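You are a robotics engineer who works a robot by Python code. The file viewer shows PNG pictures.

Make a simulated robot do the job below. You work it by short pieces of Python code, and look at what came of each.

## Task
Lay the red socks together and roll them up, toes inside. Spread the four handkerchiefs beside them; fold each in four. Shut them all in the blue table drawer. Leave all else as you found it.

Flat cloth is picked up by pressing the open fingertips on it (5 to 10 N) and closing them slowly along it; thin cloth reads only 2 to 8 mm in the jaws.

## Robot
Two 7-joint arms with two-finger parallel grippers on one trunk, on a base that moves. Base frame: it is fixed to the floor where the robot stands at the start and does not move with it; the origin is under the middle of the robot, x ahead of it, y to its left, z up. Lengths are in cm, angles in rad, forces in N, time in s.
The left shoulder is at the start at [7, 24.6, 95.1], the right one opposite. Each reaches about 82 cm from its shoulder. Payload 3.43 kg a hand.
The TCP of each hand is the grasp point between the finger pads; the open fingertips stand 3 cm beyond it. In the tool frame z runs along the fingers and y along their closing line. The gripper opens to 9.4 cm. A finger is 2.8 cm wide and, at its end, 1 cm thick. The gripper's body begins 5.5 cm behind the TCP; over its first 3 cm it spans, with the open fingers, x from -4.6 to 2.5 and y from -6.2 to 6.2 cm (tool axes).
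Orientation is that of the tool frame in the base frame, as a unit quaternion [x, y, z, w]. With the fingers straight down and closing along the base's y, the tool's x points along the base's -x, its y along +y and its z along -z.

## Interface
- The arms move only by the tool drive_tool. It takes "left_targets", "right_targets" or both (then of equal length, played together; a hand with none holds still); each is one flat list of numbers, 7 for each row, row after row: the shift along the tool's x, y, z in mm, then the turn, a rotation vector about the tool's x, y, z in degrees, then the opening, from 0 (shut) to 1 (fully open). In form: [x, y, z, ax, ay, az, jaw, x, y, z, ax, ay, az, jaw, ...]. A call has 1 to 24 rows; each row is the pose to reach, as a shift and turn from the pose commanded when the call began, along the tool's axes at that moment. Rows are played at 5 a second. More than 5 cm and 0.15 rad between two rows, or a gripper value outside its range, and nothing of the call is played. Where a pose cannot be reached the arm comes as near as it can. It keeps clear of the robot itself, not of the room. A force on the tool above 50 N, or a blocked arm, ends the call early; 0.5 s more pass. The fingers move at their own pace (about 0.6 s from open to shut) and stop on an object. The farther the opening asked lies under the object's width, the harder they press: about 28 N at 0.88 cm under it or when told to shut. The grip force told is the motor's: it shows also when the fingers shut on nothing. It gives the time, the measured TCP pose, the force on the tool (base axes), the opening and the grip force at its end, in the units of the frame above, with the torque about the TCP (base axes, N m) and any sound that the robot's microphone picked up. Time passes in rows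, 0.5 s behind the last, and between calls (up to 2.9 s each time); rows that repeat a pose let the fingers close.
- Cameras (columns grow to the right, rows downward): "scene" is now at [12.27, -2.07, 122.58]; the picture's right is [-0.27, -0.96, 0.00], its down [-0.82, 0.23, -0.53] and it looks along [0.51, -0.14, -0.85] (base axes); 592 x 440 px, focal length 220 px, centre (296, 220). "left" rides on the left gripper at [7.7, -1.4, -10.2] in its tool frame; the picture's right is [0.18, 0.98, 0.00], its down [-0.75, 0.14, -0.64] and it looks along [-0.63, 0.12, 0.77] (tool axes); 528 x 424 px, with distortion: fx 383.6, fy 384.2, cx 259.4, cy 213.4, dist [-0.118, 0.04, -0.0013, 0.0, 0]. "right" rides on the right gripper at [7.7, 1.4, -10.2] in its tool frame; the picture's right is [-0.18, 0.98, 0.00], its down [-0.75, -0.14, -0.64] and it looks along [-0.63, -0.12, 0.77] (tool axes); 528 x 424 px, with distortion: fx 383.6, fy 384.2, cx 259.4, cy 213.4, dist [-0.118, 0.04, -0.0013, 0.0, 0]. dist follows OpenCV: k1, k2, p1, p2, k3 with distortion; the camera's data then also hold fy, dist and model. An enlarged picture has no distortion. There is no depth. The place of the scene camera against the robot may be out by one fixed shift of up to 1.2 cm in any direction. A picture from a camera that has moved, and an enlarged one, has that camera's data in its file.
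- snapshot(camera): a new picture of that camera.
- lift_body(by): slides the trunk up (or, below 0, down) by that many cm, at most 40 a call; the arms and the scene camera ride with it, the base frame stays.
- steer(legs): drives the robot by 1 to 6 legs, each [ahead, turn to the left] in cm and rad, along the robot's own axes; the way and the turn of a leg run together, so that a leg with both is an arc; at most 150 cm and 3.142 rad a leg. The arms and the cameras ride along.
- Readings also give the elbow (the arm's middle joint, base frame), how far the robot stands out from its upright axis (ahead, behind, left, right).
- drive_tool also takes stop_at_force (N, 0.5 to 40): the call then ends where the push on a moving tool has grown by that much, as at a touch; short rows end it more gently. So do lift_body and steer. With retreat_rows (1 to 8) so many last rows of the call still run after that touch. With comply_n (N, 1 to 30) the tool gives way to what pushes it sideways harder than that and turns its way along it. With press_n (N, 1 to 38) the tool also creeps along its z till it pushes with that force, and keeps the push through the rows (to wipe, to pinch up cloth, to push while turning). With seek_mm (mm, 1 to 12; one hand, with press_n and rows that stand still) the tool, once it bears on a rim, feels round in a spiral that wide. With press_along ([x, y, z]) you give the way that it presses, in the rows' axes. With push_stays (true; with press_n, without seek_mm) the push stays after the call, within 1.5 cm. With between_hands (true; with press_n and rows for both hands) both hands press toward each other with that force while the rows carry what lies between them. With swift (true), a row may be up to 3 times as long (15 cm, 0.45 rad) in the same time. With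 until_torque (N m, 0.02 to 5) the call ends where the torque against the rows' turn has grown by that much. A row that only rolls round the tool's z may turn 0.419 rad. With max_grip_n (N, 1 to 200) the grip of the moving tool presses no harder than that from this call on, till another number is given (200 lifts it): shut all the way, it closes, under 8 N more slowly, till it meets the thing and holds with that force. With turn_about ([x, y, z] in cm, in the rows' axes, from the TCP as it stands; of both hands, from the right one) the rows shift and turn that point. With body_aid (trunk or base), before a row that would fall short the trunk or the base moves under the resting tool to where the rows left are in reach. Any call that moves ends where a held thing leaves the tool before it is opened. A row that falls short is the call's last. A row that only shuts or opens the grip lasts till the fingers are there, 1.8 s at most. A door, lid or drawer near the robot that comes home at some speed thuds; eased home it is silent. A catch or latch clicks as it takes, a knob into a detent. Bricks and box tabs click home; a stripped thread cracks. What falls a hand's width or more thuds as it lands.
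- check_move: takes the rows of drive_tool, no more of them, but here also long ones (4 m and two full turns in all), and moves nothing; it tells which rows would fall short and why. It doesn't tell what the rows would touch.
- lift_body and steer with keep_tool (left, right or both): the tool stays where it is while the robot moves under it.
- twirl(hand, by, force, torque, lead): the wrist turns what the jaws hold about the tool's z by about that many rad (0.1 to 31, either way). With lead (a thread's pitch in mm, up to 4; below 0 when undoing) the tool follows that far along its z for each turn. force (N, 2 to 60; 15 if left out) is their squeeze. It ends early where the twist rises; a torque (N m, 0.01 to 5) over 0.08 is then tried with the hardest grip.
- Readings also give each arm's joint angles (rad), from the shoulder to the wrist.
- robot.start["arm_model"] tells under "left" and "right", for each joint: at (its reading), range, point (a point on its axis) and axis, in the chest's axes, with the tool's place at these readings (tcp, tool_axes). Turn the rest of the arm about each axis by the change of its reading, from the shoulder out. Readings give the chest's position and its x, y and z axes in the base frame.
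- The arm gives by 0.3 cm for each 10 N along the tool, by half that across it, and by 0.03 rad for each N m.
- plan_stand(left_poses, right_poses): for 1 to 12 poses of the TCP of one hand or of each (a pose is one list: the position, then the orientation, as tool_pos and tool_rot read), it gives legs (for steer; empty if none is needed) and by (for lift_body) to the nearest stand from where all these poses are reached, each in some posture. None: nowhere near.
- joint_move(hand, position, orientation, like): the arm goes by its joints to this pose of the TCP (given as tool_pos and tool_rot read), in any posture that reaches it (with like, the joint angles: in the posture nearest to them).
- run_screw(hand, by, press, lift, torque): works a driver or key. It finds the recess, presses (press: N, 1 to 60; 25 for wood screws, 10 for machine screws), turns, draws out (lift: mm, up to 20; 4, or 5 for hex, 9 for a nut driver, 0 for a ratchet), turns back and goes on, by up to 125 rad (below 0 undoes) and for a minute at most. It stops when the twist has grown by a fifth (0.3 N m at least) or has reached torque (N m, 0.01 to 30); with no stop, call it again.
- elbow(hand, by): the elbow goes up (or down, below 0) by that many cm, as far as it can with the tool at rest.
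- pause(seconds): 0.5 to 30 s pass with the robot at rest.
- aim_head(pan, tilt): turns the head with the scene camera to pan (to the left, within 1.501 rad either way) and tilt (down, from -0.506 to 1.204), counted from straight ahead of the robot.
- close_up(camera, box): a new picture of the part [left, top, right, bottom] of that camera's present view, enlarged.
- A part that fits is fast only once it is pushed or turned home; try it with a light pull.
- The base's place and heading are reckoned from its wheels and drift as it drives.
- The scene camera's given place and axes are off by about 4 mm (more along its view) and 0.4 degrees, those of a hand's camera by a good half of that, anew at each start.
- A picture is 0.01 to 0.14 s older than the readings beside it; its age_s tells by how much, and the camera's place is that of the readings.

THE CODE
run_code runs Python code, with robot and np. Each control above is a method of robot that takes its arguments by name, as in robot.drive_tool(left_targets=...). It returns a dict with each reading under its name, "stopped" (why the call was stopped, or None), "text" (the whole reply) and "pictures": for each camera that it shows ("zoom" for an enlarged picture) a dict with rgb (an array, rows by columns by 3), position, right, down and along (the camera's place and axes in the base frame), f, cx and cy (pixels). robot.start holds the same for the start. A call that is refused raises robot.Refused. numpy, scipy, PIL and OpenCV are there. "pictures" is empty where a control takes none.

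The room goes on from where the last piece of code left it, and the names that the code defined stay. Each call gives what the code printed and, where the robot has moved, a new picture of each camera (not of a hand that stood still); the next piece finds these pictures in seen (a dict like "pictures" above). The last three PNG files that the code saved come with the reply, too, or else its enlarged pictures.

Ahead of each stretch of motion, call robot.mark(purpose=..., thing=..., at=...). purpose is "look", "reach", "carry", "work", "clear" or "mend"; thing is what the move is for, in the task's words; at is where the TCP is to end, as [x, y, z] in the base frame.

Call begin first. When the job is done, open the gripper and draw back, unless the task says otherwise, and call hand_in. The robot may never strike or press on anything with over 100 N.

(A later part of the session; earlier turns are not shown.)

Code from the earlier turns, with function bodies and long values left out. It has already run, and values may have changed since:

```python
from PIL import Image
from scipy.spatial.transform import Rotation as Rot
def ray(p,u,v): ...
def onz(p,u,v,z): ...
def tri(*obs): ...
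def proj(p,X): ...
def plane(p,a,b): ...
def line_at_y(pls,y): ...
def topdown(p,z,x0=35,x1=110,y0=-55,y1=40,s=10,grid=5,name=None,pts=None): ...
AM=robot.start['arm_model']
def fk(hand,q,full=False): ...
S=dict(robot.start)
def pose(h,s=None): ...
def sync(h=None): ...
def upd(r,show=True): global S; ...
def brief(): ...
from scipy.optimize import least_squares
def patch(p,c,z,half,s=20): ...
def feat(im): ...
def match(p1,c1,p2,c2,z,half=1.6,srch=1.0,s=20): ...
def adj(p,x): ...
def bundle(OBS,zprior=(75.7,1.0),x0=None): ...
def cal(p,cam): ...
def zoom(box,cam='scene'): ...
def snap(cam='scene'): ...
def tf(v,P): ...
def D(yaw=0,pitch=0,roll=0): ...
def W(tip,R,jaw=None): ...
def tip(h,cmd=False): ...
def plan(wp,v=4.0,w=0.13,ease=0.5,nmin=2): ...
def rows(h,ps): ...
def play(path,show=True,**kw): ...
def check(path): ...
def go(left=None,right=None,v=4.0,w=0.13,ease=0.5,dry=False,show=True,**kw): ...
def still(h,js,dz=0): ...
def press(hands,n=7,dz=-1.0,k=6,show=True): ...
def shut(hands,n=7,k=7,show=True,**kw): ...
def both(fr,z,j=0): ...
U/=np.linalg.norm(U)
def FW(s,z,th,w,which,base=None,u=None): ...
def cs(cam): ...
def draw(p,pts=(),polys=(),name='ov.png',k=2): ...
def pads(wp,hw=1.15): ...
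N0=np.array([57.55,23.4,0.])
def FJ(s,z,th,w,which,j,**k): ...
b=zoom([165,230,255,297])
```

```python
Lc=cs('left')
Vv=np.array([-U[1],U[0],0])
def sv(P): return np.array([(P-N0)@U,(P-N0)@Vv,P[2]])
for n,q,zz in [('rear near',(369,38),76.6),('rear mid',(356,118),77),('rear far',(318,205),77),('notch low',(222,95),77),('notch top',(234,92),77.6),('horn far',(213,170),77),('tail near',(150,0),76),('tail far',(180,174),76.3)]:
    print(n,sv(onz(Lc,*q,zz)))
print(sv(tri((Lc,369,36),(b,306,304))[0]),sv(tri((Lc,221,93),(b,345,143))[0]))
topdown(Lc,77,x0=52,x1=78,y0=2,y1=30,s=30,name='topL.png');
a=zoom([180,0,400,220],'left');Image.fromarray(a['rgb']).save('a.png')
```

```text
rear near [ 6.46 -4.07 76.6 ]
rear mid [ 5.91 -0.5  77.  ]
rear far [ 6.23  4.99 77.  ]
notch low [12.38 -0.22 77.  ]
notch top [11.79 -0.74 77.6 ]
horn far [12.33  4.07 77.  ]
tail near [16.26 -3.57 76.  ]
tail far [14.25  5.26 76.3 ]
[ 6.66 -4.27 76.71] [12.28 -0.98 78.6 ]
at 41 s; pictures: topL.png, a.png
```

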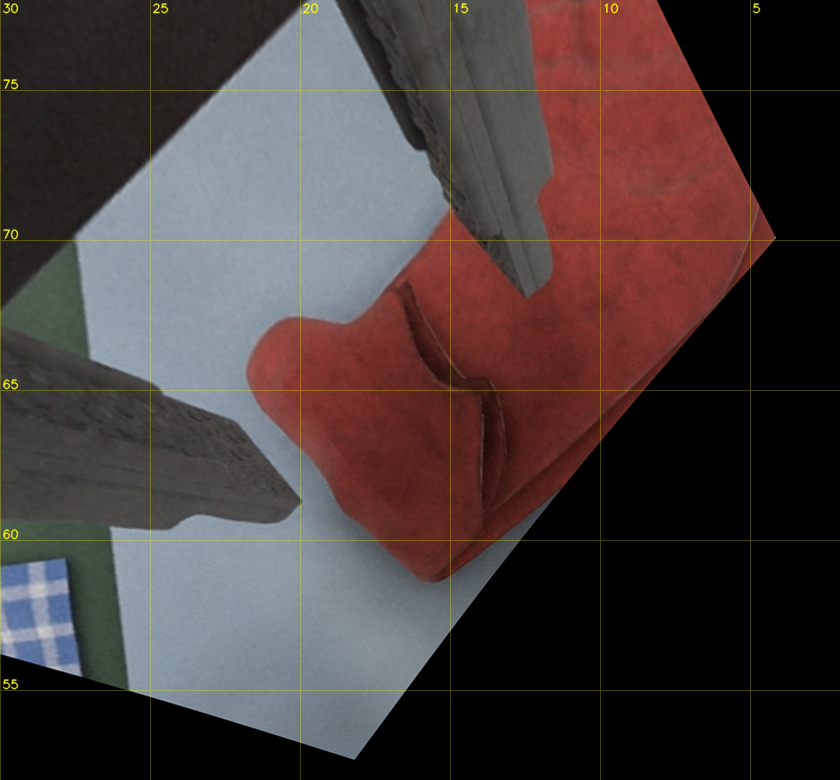

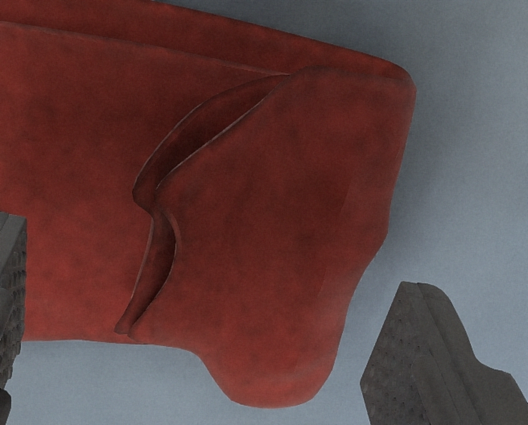

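```python
ZT=75.93
N0=N0+Vv*0.4
def RW(s,th,w,dz=0.0,j=None,**k):
    "by the rear finger standing on the table"
    q=FW(s,ZT+0.08+abs(np.sin(np.radians(th)))*1.0+dz,th,w,-1,**k)
    return q if j is None else (q[0],q[1],j)
robot.mark(purpose='reach',thing='sock roll',at=[62.5,17.5,79.5])
go(left=[RW(4.8,-24,5.4,2.6),RW(5.1,-28,5.0)],v=[2.5,1.5],show=False)
path={'left':[RW(5.6,-23,4.4),RW(6.1,-17,3.7,.1),RW(6.8,-13,2.9,.25),RW(7.5,-10,2.2,.45),RW(8.1,-8,1.6,.6),RW(8.4,-8,1.3,.7,0),RW(8.4,-8,1.3,.72,0),RW(8.4,-8,1.3,.74,0)]}
play(path)
a=zoom([180,0,400,220],'left');b=zoom([165,230,255,297])
```

```text
>> ["left joints allow a turn about the tool's z of: [6.109, -1.047]"]
  >> ["left joints allow a turn about the tool's z of: [5.061, -2.967]"]
t 45.3 stopped: None
  left pos [63.38 17.05 79.88] z [ 0.09 -0.1  -0.99] y [-0.63  0.76 -0.14] F [-0.9  0.3  1.3] w 0.78 gf 14.5 q [ 2.12  0.74  0.65  2.19 -1.33 -0.92  2.1 ]
  right pos [ 69.81 -16.06  94.66] z [ 0.08  0.02 -1.  ] y [-0.26  0.97  0.  ] F [-0.3  0.6 -0.7] w 4.88 gf 0.0 q [ 2.48  0.74  0.73  2.13  1.63  1.31 -2.62]
at 45 s; pictures: scene, left, 057_zoom.png, 058_zoom.png
```

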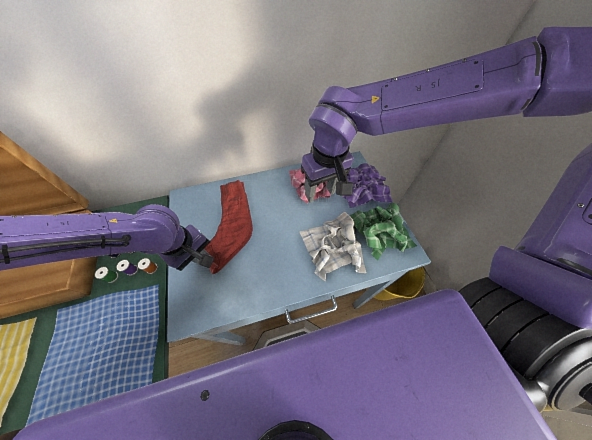

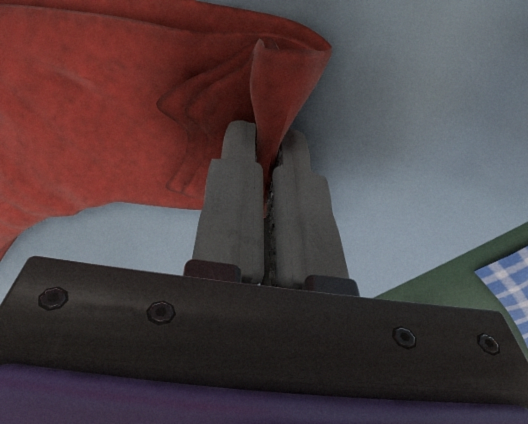

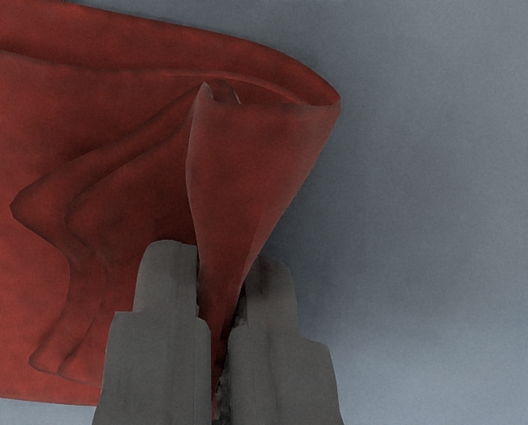

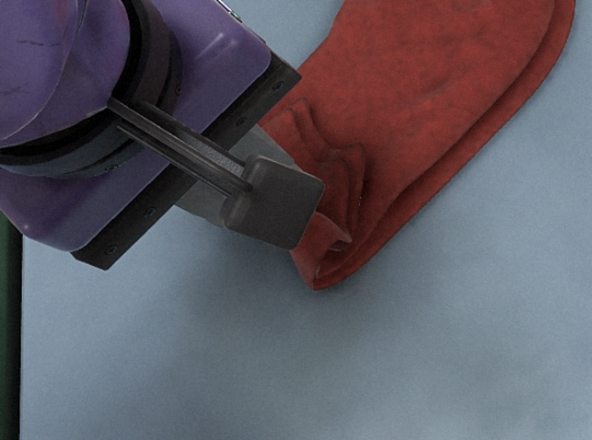

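```python
robot.mark(purpose='work',thing='sock roll',at=[68.5,10.5,81])
st=[FJ(10.0,79.0,8,.8,0,0),FJ(11.8,80.3,30,.8,0,0),FJ(14.4,79.5,58,.8,0,0)]
c=go(left=st+[FW(18.6,79,55,3.2,1)],v=1.5,w=0.125,dry=True)
if 'every row' in c['text']:
    go(left=st,v=1.5,w=0.125)
    b=zoom([175,225,265,292])
```

```text
13 rows: every row is in reach
  >> ["left joints allow a turn about the tool's z of: [5.76, -0.349]"]
t 48.1 stopped: None
  left pos [68.76 10.59 80.94] z [-0.54  0.66 -0.53] y [-0.34  0.4   0.85] F [ 2.3  4.1 -0.4] w 0.74 gf 13.6 q [ 1.75 -0.33  0.48  0.98  0.15 -2.36  2.3 ]
  right pos [ 69.81 -16.06  94.67] z [ 0.08  0.02 -1.  ] y [-0.26  0.97  0.  ] F [ 0.4  0.8 -0.4] w 4.88 gf 0.1 q [ 2.48  0.74  0.74  2.13  1.63  1.31 -2.62]
at 48 s; pictures: scene, left, 062_zoom.png
```

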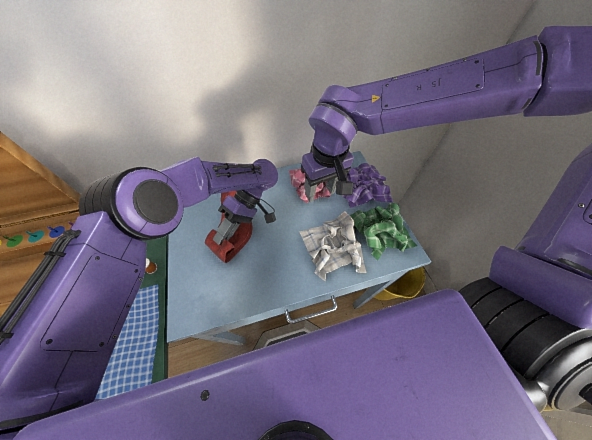

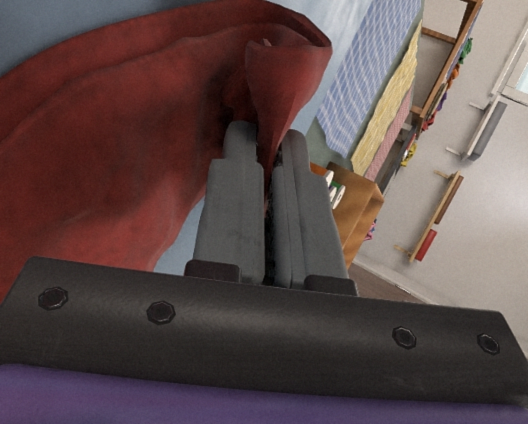

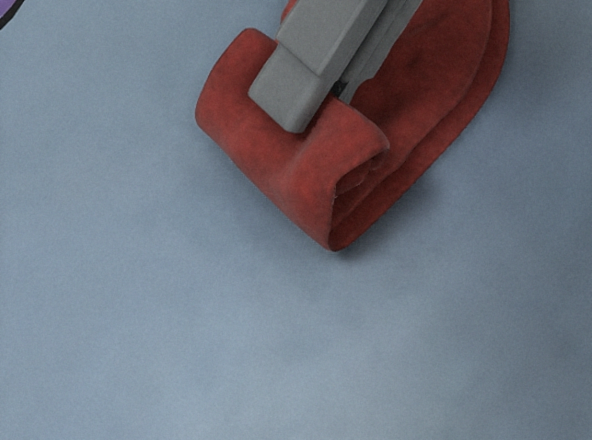

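```python
robot.mark(purpose='reach',thing='sock roll',at=[67,13,85])
go(left=[FW(14.9,78.9,57,2.6,1),FW(18.3,79.0,52,3.2,1),FW(19.5,81.2,30,5.0,1),FW(17.5,83,-10,6.5,1)],v=[0.4,1.2,2,2])
b=zoom([175,225,265,292]);Lc=cs('left')
topdown(Lc,77.3,x0=56,x1=84,y0=-2,y1=28,s=30,name='topL.png');
a=zoom([150,0,400,250],'left');Image.fromarray(a['rgb']).save('a.png');Image.fromarray(b['rgb']).save('b.png')
```

```text
>> ["left joints allow a turn about the tool's z of: [5.236, -2.443]"]
t 51.5 stopped: None
  left pos [66.72 13.08 85.23] z [ 0.11 -0.14 -0.98] y [-0.63  0.75 -0.18] F [-0.4 -0.7  0. ] w 6.33 gf 0.0 q [ 2.12  0.69  0.83  2.11 -1.13 -1.04  2.09]
  right pos [ 69.84 -16.07  94.64] z [ 0.08  0.02 -1.  ] y [-0.26  0.97  0.  ] F [-0.3  1.1 -0.4] w 4.88 gf 0.0 q [ 2.48  0.74  0.73  2.13  1.63  1.31 -2.62]
at 51 s; pictures: scene, left, topL.png, a.png, b.png
```

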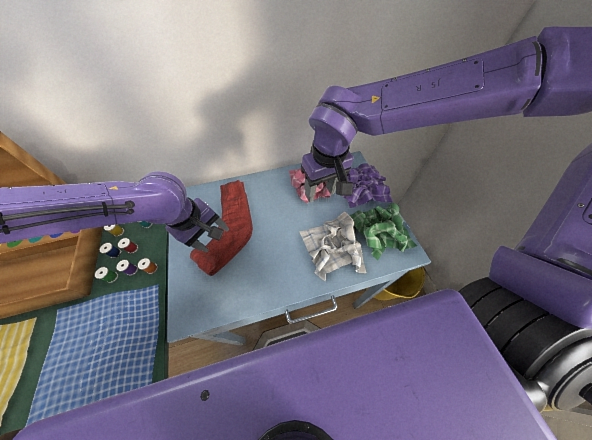

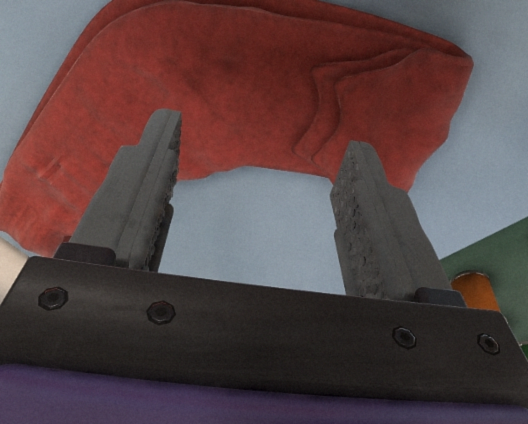

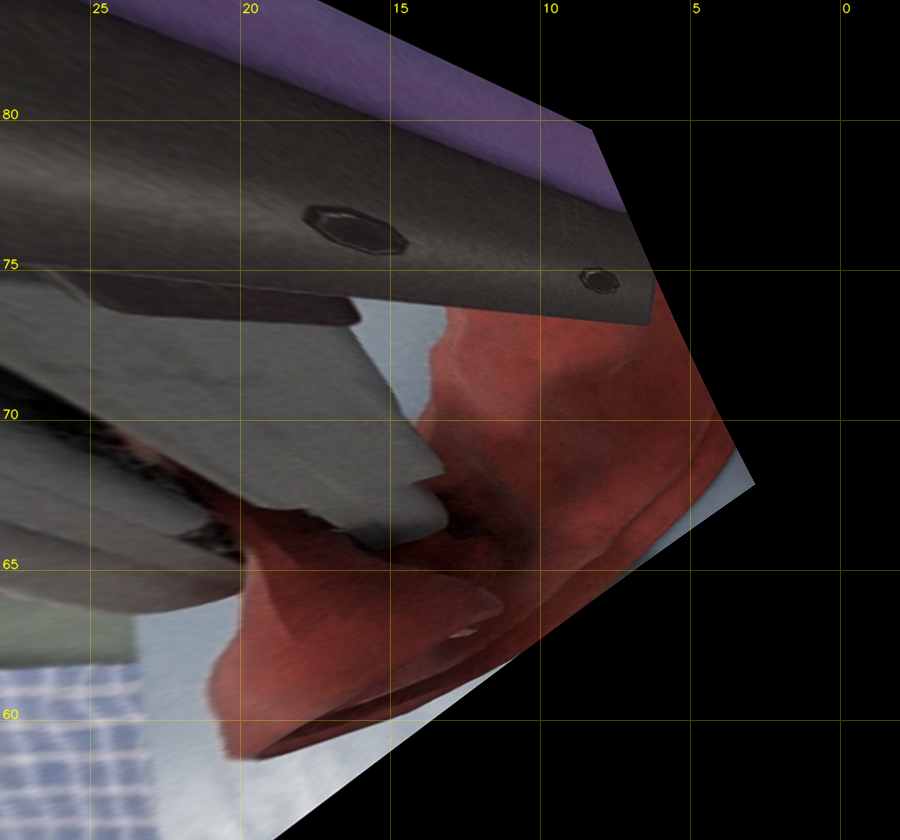

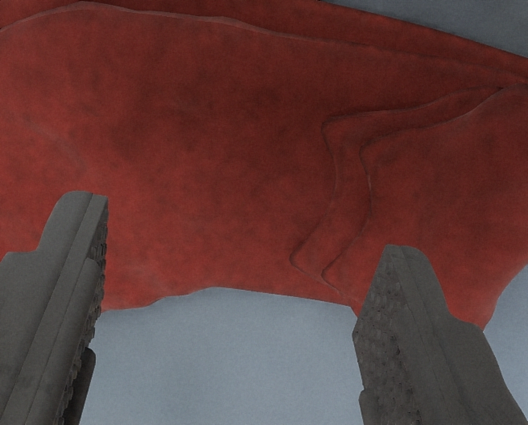

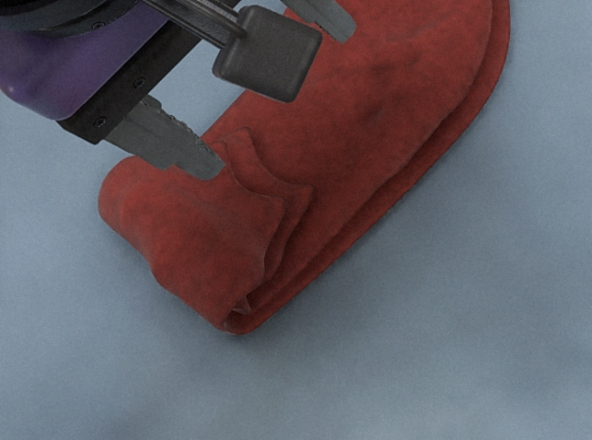

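```python
Lc=snap('left')
for n,q,zz in [('rear near',(472,60),76.7),('rear mid',(449,128),77),('rear far',(410,188),77),('horn low',(313,69),76.8),('notch top',(337,100),77.1),('horn far',(311,161),77),('tail near',(300,8),76),('tail far',(250,168),76.3)]:
    print(n,sv(onz(Lc,*q,zz)))
print(sv(tri((Lc,472,58),(b,243,334))[0]),sv(tri((Lc,313,68),(b,312,187))[0]))
topdown(Lc,76.9,x0=56,x1=84,y0=-2,y1=28,s=30,name='topL.png');
```

```text
rear near [ 6.07 -4.26 76.7 ]
rear mid [ 5.67 -1.   77.  ]
rear far [ 6.03  2.86 77.  ]
horn low [12.96 -1.96 76.8 ]
notch top [11.44 -0.89 77.1 ]
horn far [11.74  2.83 77.  ]
tail near [14.27 -4.33 76.  ]
tail far [14.99  4.72 76.3 ]
[ 6.73 -4.8  77.5 ] [13.   -2.21 77.44]
at 51 s; pictures: topL.png
```

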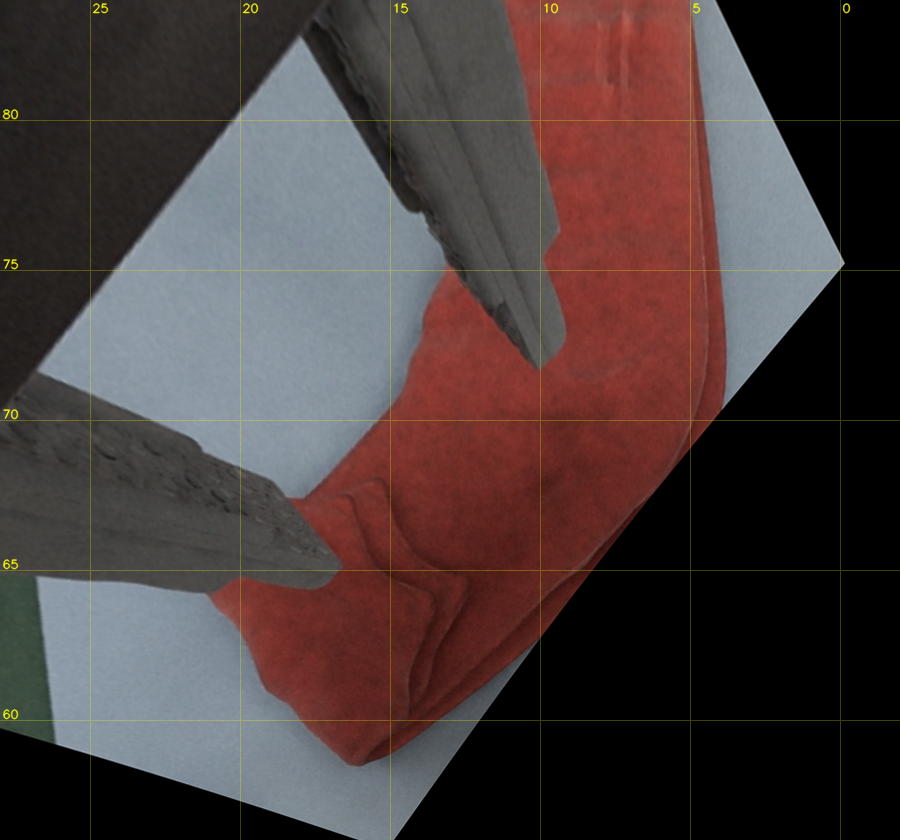

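```python
robot.mark(purpose='mend',thing='sock roll',at=[62.5,17.5,79.5])
go(left=[RW(4.9,-22,5.0,4.0),RW(4.9,-26,4.5)],v=[2.8,1.6],show=False)
path={'left':[RW(5.5,-19,3.7),RW(6.2,-15,2.9,.05),RW(6.9,-12,2.2,.3),RW(7.5,-10,1.6,.55),RW(7.8,-10,1.3,.62,0),RW(7.8,-10,1.3,.64,0),RW(7.8,-10,1.3,.66,0)]}
play(path)
a=zoom([180,0,400,220],'left')
if S['left_grip_width']>0.6:
    robot.mark(purpose='work',thing='sock roll',at=[70,9,80])
    go(left=[FJ(9.6,79.0,8,.8,0,0),FJ(12,80.4,30,.8,0,0),FJ(15,79.7,49,.8,0,0),FJ(16.8,78.4,54,.8,0,0)],v=1.5,w=0.125)
    b=zoom([175,225,265,292])
```

```text
>> ["left joints allow a turn about the tool's z of: [6.109, -1.047]"]
  >> ["left joints allow a turn about the tool's z of: [5.061, -0.873]"]
t 55.2 stopped: None
  left pos [62.98 17.59 79.82] z [ 0.11 -0.14 -0.98] y [-0.63  0.75 -0.17] F [-0.2  0.1  1.1] w 0.63 gf 18.7 q [ 2.06  0.85  0.7   2.22 -1.39 -0.97  2.1 ]
  right pos [ 69.81 -16.05  94.66] z [ 0.08  0.02 -1.  ] y [-0.26  0.97  0.  ] F [ 0.3  1.1 -0.2] w 4.88 gf 0.1 q [ 2.48  0.74  0.74  2.13  1.63  1.31 -2.62]
  >> ["left joints allow a turn about the tool's z of: [5.76, -0.698]"]
t 57.9 stopped: None
  left pos [70.24  8.87 80.02] z [-0.52  0.62 -0.58] y [-0.37  0.45  0.81] F [ 1.6  4.  -0.4] w 0.59 gf 18.0 q [ 1.67 -0.33  0.54  0.86  0.1  -2.38  2.32]
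  right pos [ 69.84 -16.08  94.66] z [ 0.08  0.02 -1.  ] y [-0.26  0.97  0.  ] F [ 0.2  0.8 -0.2] w 4.88 gf 0.0 q [ 2.48  0.74  0.74  2.13  1.63  1.31 -2.62]
at 58 s; pictures: scene, left, 071_zoom.png, 073_zoom.png
```

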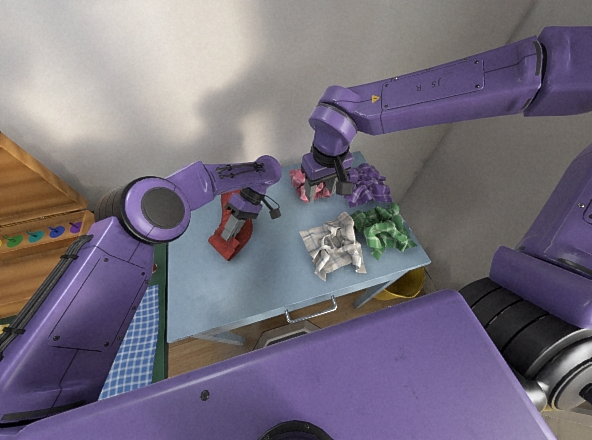

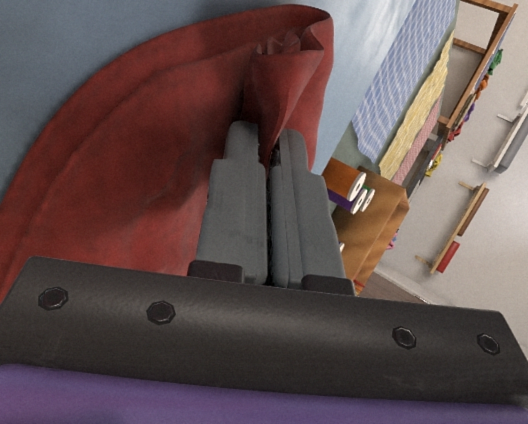

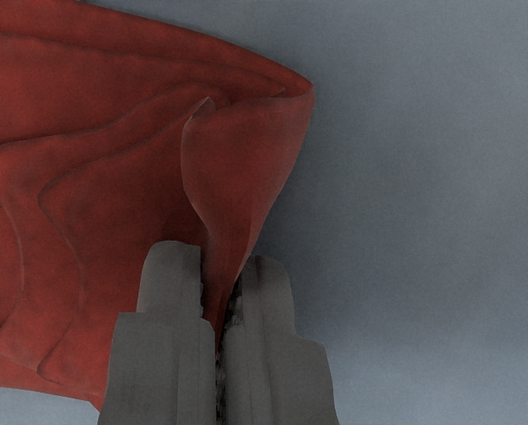

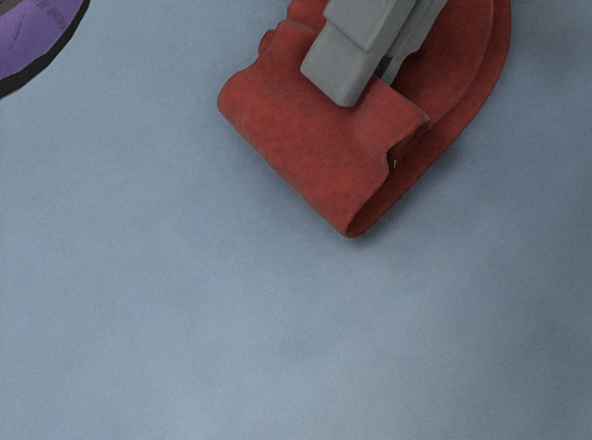

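```python
robot.mark(purpose='work',thing='sock roll',at=[70.5,8.5,80.5])
go(left=[FW(16.8,78.7,48,1.8,-1),FW(17.0,78.65,38,2.4,-1),FW(17.2,78.5,27,3.2,-1),FW(17.3,78.1,12,4.6,-1)],v=1.0,w=0.12)
b=zoom([175,225,265,292])
```

```text
>> ["left joints allow a turn about the tool's z of: [5.76, -1.396]"]
t 60.2 stopped: None
  left pos [70.81  8.12 80.39] z [-0.13  0.16 -0.98] y [-0.63  0.75  0.21] F [0.5 1.9 0. ] w 4.62 gf 0.0 q [ 1.96  0.15  0.81  1.59 -0.69 -1.34  2.07]
  right pos [ 69.83 -16.08  94.67] z [ 0.08  0.02 -1.  ] y [-0.26  0.97  0.  ] F [ 0.   0.7 -0.4] w 4.88 gf 0.0 q [ 2.48  0.74  0.74  2.13  1.63  1.31 -2.62]
at 60 s; pictures: scene, left, 076_zoom.png
```

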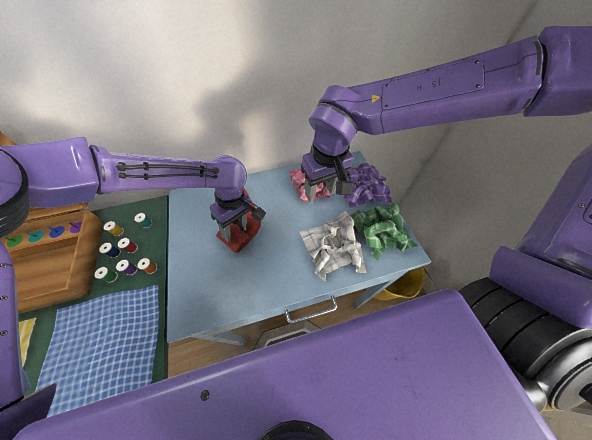

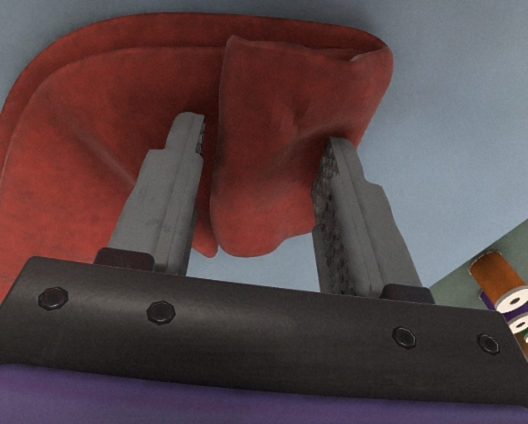

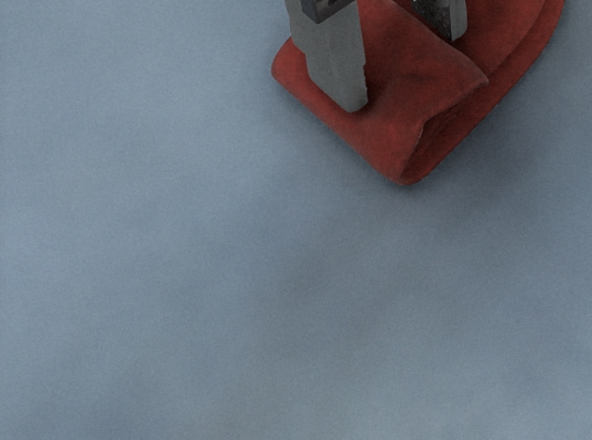

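```python
Lc=cs('left');b2=zoom([222,222,262,256]);a=zoom([200,0,410,168],'left')
for n,q,zz in [('rear near',(392,50),77),('rear mid',(366,128),77.3),('front near',(228,40),77.5),('front mid',(216,130),77.5),('front far',(212,235),77.5),('far end',(245,257),77.5),('heel outer',(110,15),76),('leg outer',(3,105),76)]:
    P=onz(Lc,*q,zz);print(n,sv(P),P)
print(sv(tri((Lc,233,37),(b,489,81))[0]),sv(tri((Lc,391,47),(b,405,184))[0]))
topdown(Lc,77.3,x0=60,x1=86,y0=-4,y1=24,s=30,name='topL.png');Image.fromarray(a['rgb']).save('a.png');Image.fromarray(b2['rgb']).save('b.png')
```

```text
rear near [15.18 -4.45 77.  ] [64.16  9.15 77.  ]
rear mid [15.19 -1.3  77.3 ] [66.59 11.15 77.3 ]
front near [21.42 -4.08 77.5 ] [68.44  4.58 77.5 ]
front mid [21.4  -0.81 77.5 ] [70.93  6.7  77.5 ]
front far [20.94  4.58 77.5 ] [74.78 10.5  77.5 ]
far end [19.11  6.12 77.5 ] [74.8 12.9 77.5]
heel outer [25.17 -4.03 76.  ] [70.87  1.74 76.  ]
leg outer [29.06 -0.55 76.  ] [76.04  0.98 76.  ]
[21.4  -4.38 77.82] [15.66 -4.9  77.39]
at 60 s; pictures: topL.png, a.png, b.png
```

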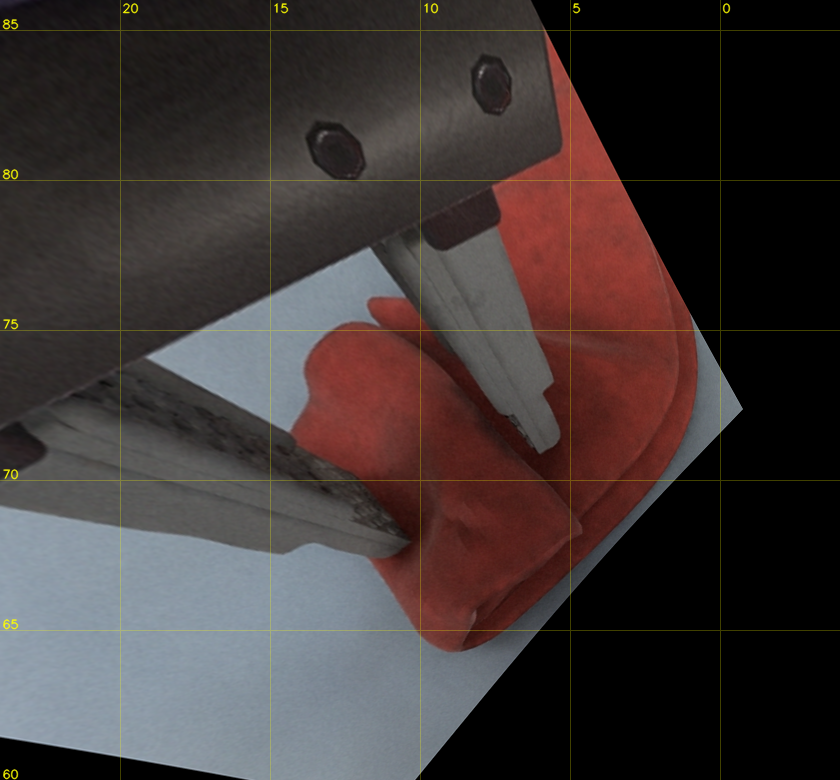

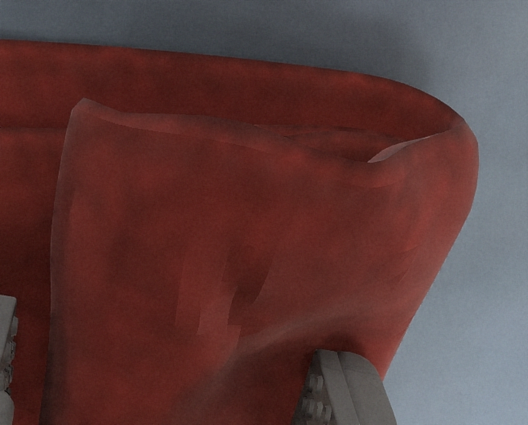

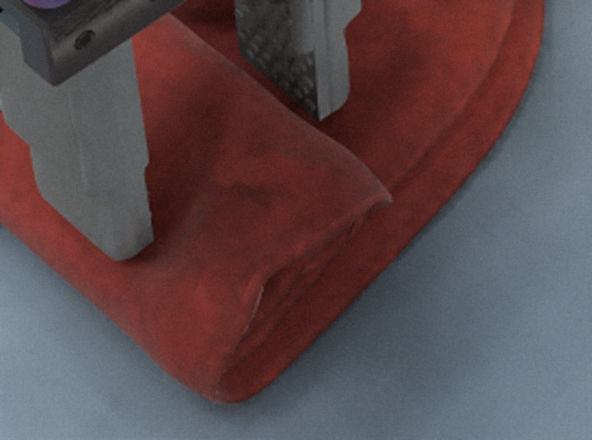

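```python
robot.mark(purpose='reach',thing='sock roll',at=[67.5,12,81])
go(left=[FW(17.3,80.4,4,4.7,-1),RW(14.6,-14,4.9,3.4),RW(14.2,-22,5.1,1.6)],v=[1.5,1.6,1.5])
b=zoom([175,170,295,292]);Lc=snap('left')
topdown(b,76.6,x0=56,x1=98,y0=-8,y1=28,s=20,name='top.png');Image.fromarray(b['rgb']).save('b.png')
```

```text
>> ["left joints allow a turn about the tool's z of: [5.061, -3.316]"]
t 62.2 stopped: None
  left pos [67.75 11.81 81.56] z [ 0.24 -0.29 -0.93] y [-0.6   0.71 -0.37] F [-0.7 -1.   0.2] w 5.03 gf 0.1 q [ 2.09  0.67  0.7   2.13 -1.48 -0.65  2.14]
  right pos [ 69.83 -16.04  94.66] z [ 0.08  0.02 -1.  ] y [-0.26  0.97  0.  ] F [-0.2  0.9 -0.9] w 4.88 gf 0.1 q [ 2.48  0.74  0.73  2.13  1.63  1.31 -2.62]
at 62 s; pictures: scene, left, top.png, b.png
```

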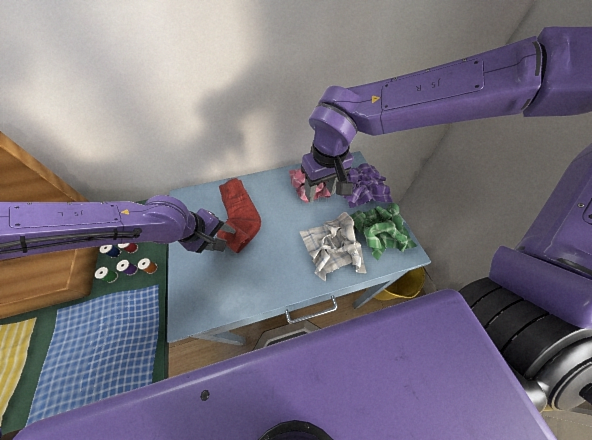

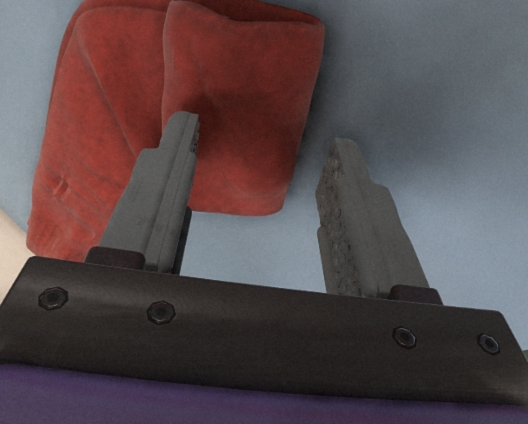

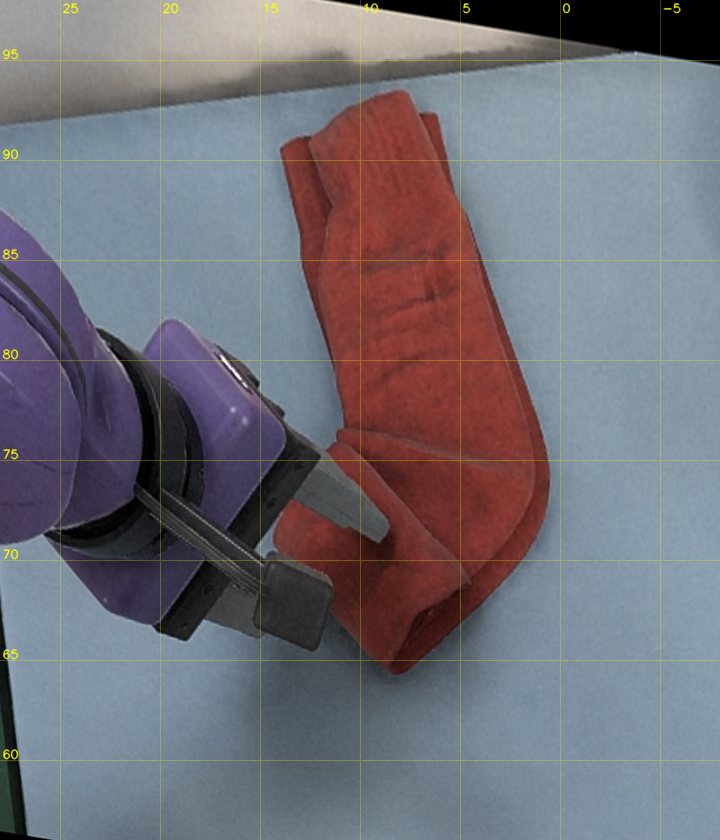

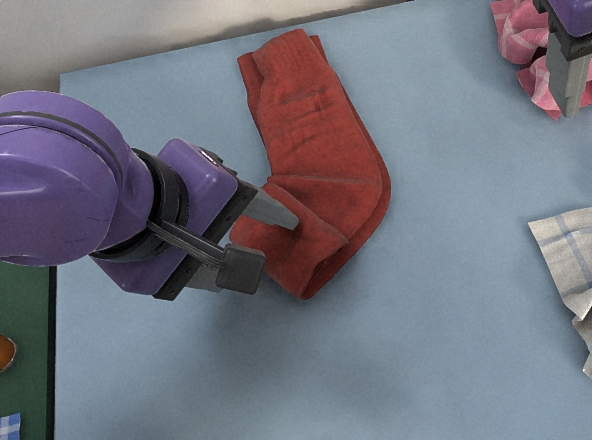

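```python
N0=N0+Vv*0.1
go(left=[RW(14.3,-24,5.0)],v=1.0,show=False)
path={'left':[RW(14.9,-20,4.3),RW(15.6,-17,3.5,.1),RW(16.3,-14,2.7,.45),RW(16.9,-12,2.1,.8),RW(17.2,-11,1.8,.95,0),RW(17.2,-11,1.8,.97,0),RW(17.2,-11,1.8,1.0,0)]}
play(path)
a=zoom([180,0,400,220],'left')
def TH(xy,z,head,th,j=0): return W([xy[0],xy[1],z],D(head+90,0,th),j)
t0=tip('left');print(t0)
if S['left_grip_width']>0.8:
    robot.mark(purpose='work',thing='sock roll',at=[57,10,81.5])
    go(left=[TH(t0[:2]+[-1.2,0.1],78.4,-46,-8),TH([57.0,9.5],78.8,-22,0)],v=[1.2,2.0])
    b=zoom([175,180,295,302])
    topdown(b,76.6,x0=46,x1=90,y0=-8,y1=28,s=20,name='top.png');Image.fromarray(a['rgb']).save('a.png');Image.fromarray(b['rgb']).save('b.png')
```

```text
>> ["left joints allow a turn about the tool's z of: [5.061, -0.698]"]
  >> ["left joints allow a turn about the tool's z of: [5.236, -2.443]"]
t 65.5 stopped: None
  left pos [69.18 10.25 80.19] z [ 0.12 -0.15 -0.98] y [-0.63  0.75 -0.19] F [-0.5 -0.4  1.8] w 0.93 gf 3.9 q [ 2.04  0.48  0.76  1.96 -1.2  -0.83  2.08]
  right pos [ 69.83 -16.05  94.68] z [ 0.08  0.02 -1.  ] y [-0.26  0.97  0.  ] F [-0.1  1.3 -0.4] w 4.88 gf 0.1 q [ 2.48  0.74  0.74  2.13  1.63  1.31 -2.62]
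[69.55  9.8  77.25]
  >> ["left joints allow a turn about the tool's z of: [6.109, -1.222]"]
t 67.7 stopped: None
  left pos [57.06  9.54 81.65] z [-0.  0. -1.] y [-0.93  0.37  0.  ] F [0.6 0.6 0. ] w 0.63 gf 23.2 q [ 2.3   0.29  0.66  2.29 -1.09 -0.8   2.81]
  right pos [ 69.85 -16.04  94.67] z [ 0.08  0.02 -1.  ] y [-0.26  0.97  0.  ] F [ 0.5  1.  -0.5] w 4.88 gf 0.1 q [ 2.48  0.74  0.74  2.13  1.63  1.31 -2.62]
at 68 s; pictures: scene, left, top.png, a.png, b.png
```

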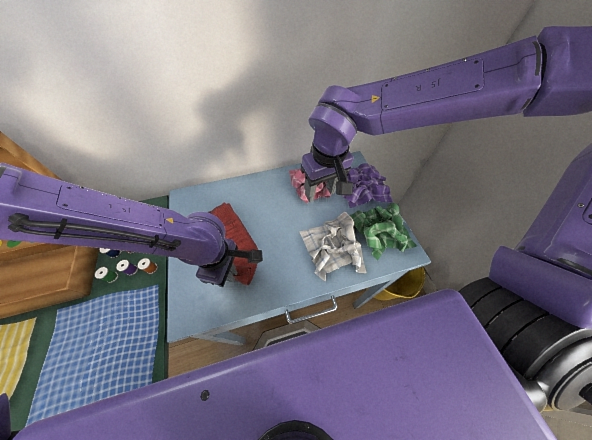

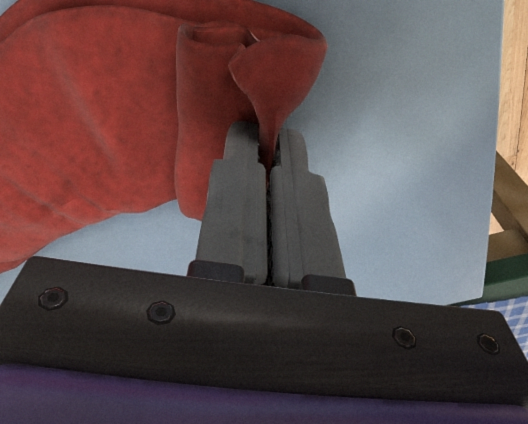

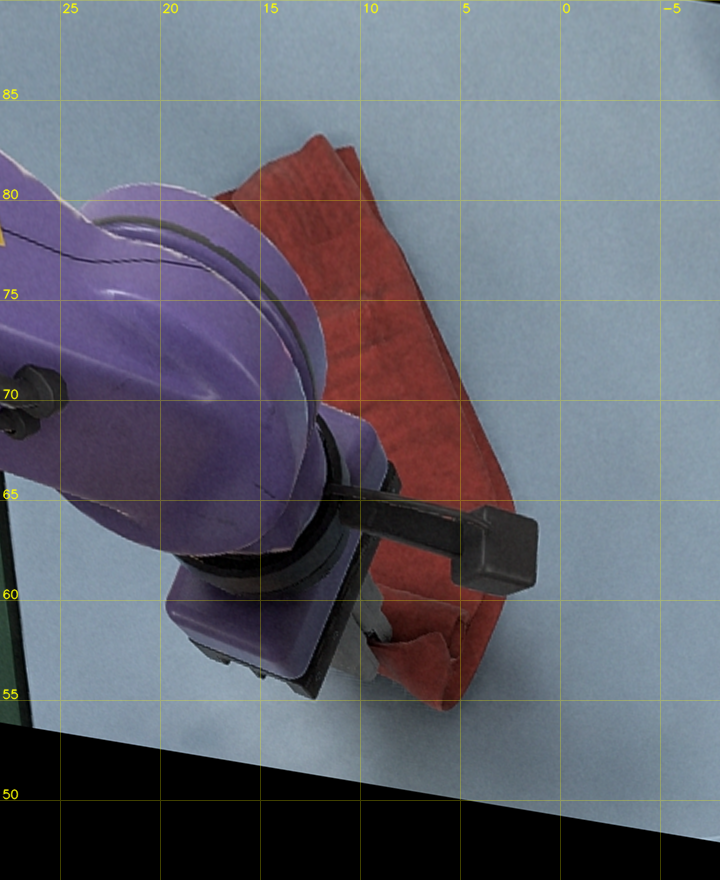

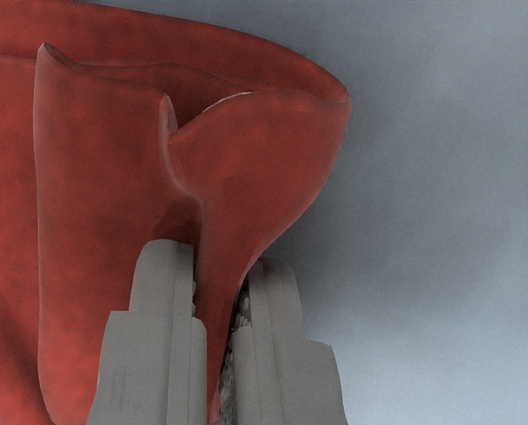

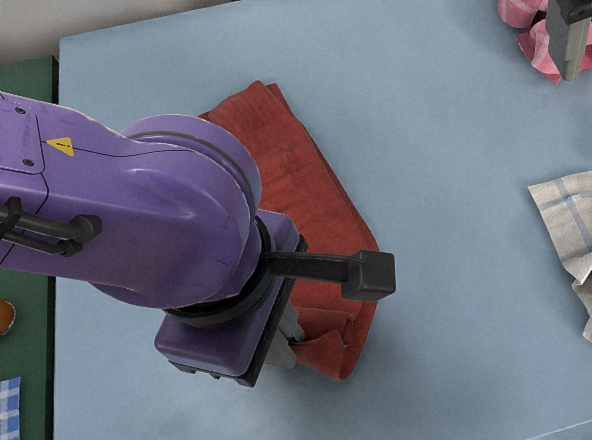

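```python
for hd in (24,16,8,0):
    u=np.array([np.cos(np.radians(hd)),np.sin(np.radians(hd))])
    end=np.array([63.2,7.6])+u*4.3
    print(hd,end)
    go(left=[TH([59.5,8.7],81,-15,12),TH([63.2,8.0],81.8,-22+(hd+22)*0.65,33),TH(end,79.3,hd,52)],dry=True)
def toch(p,R):
    C=np.array(S['chest axes']).T;c=np.array(S['chest position']);return C.T@(p-c),Rot.from_matrix(C).inv()*R
def ik(h,wp,q0,wreg=0.02,fix=None):
    p,R=toch(wp[0],wp[1]);rg=np.array(AM[h]['range']);q0=np.array(q0,float)
    def f(q):
        P,M=fk(h,q);e=[(P-p),20*(R.inv()*Rot.from_matrix(M)).as_rotvec(),wreg*(q-q0)]
        if fix: e.append([5*(q[fix[0]]-fix[1])])
        return np.concatenate(e)
    s=least_squares(f,np.clip(q0,rg[:,0]+0.051,rg[:,1]-0.051),bounds=(rg[:,0]+0.05,rg[:,1]-0.05))
    pts=fk(h,s.x,True)[2];C=np.array(S['chest axes']).T
    return s.x,float(np.linalg.norm(s.fun[:6])),C@pts[3]+np.array(S['chest position'])
for hd in (24,8):
    q=S['left_joint angles'];u=np.array([np.cos(np.radians(hd)),np.sin(np.radians(hd))]);end=np.array([63.2,7.6])+u*4.3
    for wp in [TH([59.5,8.7],81,-15,12),TH([63.2,8.0],81.8,-22+(hd+22)*0.65,33),TH(end,79.3,hd,52)]:
        q,e,el=ik('left',wp,q);print(hd,q,round(e,2),el)
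```

```text
24 [67.13  9.35]
11 rows: every row is in reach
16 [67.33  8.79]
10 rows: every row is in reach
8 [67.46  8.2 ]
10 rows: every row is in reach
0 [67.5  7.6]
9 rows: every row is in reach
24 [ 2.2   0.29  0.76  2.04 -0.64 -1.14  2.7 ] 0.0 [ 52.44  30.58 124.06]
24 [ 1.99  0.25  0.77  1.58 -0.11 -1.55  2.83] 0.0 [ 55.43  29.62 118.77]
24 [ 1.69  0.22  0.77  1.1   0.3  -1.94  2.95] 0.0 [ 57.31  29.06 110.43]
8 [ 2.2   0.29  0.76  2.04 -0.64 -1.14  2.7 ] 0.0 [ 52.44  30.58 124.06]
8 [ 1.98  0.19  0.79  1.55 -0.12 -1.63  2.74] 0.0 [ 55.93  27.94 118.66]
8 [ 1.64  0.04  0.77  0.91  0.36 -2.21  2.94] 0.0 [ 58.24  23.9  108.8 ]
at 68 s; pictures: scene
```

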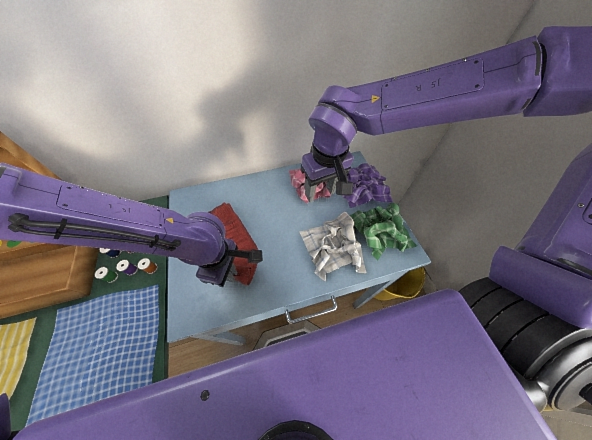

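```python
def uh(hd): return np.array([np.cos(np.radians(hd)),np.sin(np.radians(hd)),0])
u3=uh(12);E3=np.array([66.8,8.0,0])
flip=[TH([59.0,8.8],80.9,-17,12),TH([62.8,7.8],81.6,-2,33),TH([65.6,7.8],80.4,8,47),TH(E3,79.2,12,52)]
rel=[FW(-0.1,79.5,47,1.8,-1,E3,u3),FW(0,79.45,37,2.4,-1,E3,u3),FW(0.1,79.3,26,3.3,-1,E3,u3),FW(0.1,78.9,12,4.6,-1,E3,u3)]
go(left=flip+rel,dry=True)
q=S['left_joint angles']
for wp in flip+rel:
    q,e,el=ik('left',wp,q);print(q,round(e,2),el)
robot.mark(purpose='work',thing='sock roll',at=[69,8.5,81])
go(left=flip,v=1.5,w=0.125)
b=zoom([185,205,285,280])
```

```text
15 rows: every row is in reach
[ 2.21  0.29  0.76  2.06 -0.66 -1.13  2.69] 0.0 [ 52.38  30.6  124.14]
[ 1.99  0.19  0.78  1.57 -0.13 -1.61  2.75] 0.0 [ 55.91  27.98 118.7 ]
[ 1.77  0.12  0.77  1.18  0.21 -1.96  2.86] 0.0 [ 57.72  26.14 112.77]
[ 1.67  0.08  0.76  0.99  0.34 -2.11  2.93] 0.0 [ 58.1   25.18 109.63]
[ 1.71  0.1   0.76  1.07  0.23 -1.97  2.87] 0.0 [ 57.95  25.81 110.94]
[ 1.82  0.16  0.76  1.26  0.02 -1.7   2.8 ] 0.0 [ 57.31  27.28 114.04]
[ 1.93  0.2   0.74  1.44 -0.2  -1.45  2.79] 0.0 [ 56.39  28.3  116.99]
[ 2.06  0.2   0.69  1.65 -0.46 -1.14  2.84] 0.0 [ 55.05  28.46 120.51]
  >> ["left joints allow a turn about the tool's z of: [6.283, -0.349]"]
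t 70.4 stopped: None
  left pos [69.17  8.48 80.9 ] z [-0.77 -0.16 -0.61] y [-0.6  -0.13  0.79] F [3.2 4.2 2. ] w 0.63 gf 14.9 q [ 1.72  0.01  0.6   0.98  0.48 -2.08  2.83]
  right pos [ 69.85 -16.07  94.67] z [ 0.08  0.02 -1.  ] y [-0.26  0.97  0.  ] F [ 0.1  1.1 -0.7] w 4.88 gf 0.1 q [ 2.48  0.74  0.74  2.13  1.63  1.31 -2.62]
at 70 s; pictures: scene, left, 097_zoom.png
```

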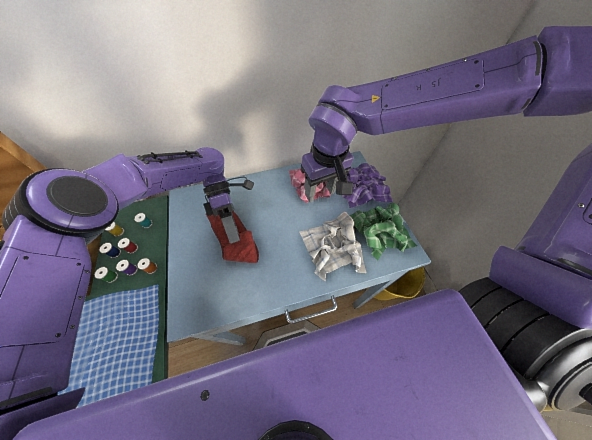

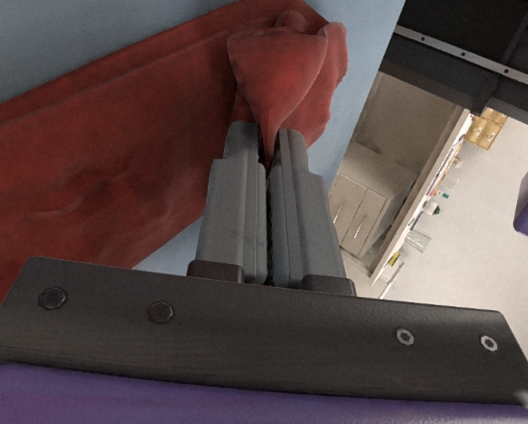

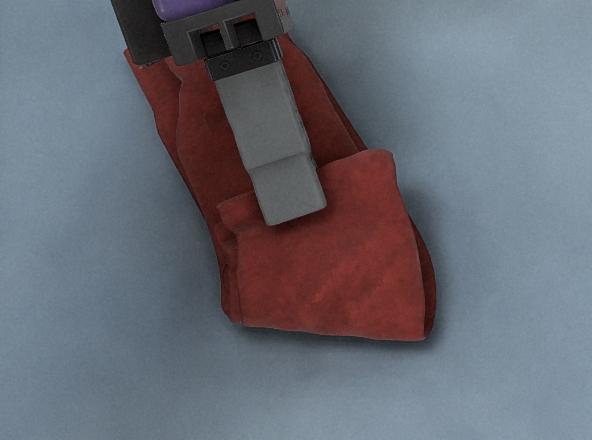

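```python
topdown(b,77.5,x0=52,x1=84,y0=-4,y1=24,s=24,name='top0.png')
robot.mark(purpose='work',thing='sock roll',at=[69.5,8.5,81.5])
go(left=rel,v=1.0,w=0.12)
b=zoom([185,205,285,280]);Lc=snap('left')
topdown(b,77.5,x0=52,x1=84,y0=-4,y1=24,s=24,name='top.png')
for hd in (0,8,16):
    q=S['left_joint angles']
    for wp in [TH([65,8],82,hd,-5),TH([62.3,7.5],77.5,hd,-22),TH([55,7],79,hd,0)]:
        q,e,el=ik('left',wp,q);print(hd,q,round(e,2),el)
```

```text
>> ["left joints allow a turn about the tool's z of: [6.283, -0.698]"]
t 72.1 stopped: None
  left pos [69.78  8.63 81.29] z [-0.21 -0.05 -0.98] y [-0.96 -0.2   0.21] F [0.5 1.5 0.8] w 4.62 gf 0.0 q [ 2.17  0.03  0.51  1.64 -0.18 -1.01  2.6 ]
  right pos [ 69.81 -16.07  94.68] z [ 0.08  0.02 -1.  ] y [-0.26  0.97  0.  ] F [ 0.1  1.4 -0.6] w 4.88 gf 0.1 q [ 2.48  0.74  0.73  2.13  1.63  1.31 -2.62]
0 [ 2.53 -0.06  0.51  2.08 -0.46 -0.56  2.59] 0.0 [ 48.05  20.41 131.27]
0 [ 2.63 -0.35  0.46  2.26 -0.9  -0.06  2.95] 2.93 [ 45.74  12.09 131.14]
0 [ 2.54 -0.09  0.6   2.32 -0.68 -0.43  2.87] 0.0 [ 47.82  19.37 131.38]
8 [ 2.55 -0.11  0.49  2.08 -0.39 -0.54  2.67] 0.0 [ 47.67  19.1  131.49]
8 [ 2.63 -0.35  0.47  2.25 -0.74 -0.1   2.95] 3.28 [ 45.71  12.06 131.16]
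8 [ 2.56 -0.13  0.59  2.32 -0.58 -0.4   2.92] 0.0 [ 47.27  18.22 131.7 ]
16 [ 2.57 -0.15  0.48  2.07 -0.31 -0.54  2.75] 0.0 [ 47.3   17.9  131.62]
16 [ 2.63 -0.35  0.48  2.23 -0.59 -0.14  2.95] 3.72 [ 45.7   12.05 131.16]
16 [ 2.59 -0.16  0.58  2.32 -0.47 -0.37  2.95] 0.0 [ 46.72  17.09 131.94]
at 74 s; pictures: scene, left, top0.png, top.png
```

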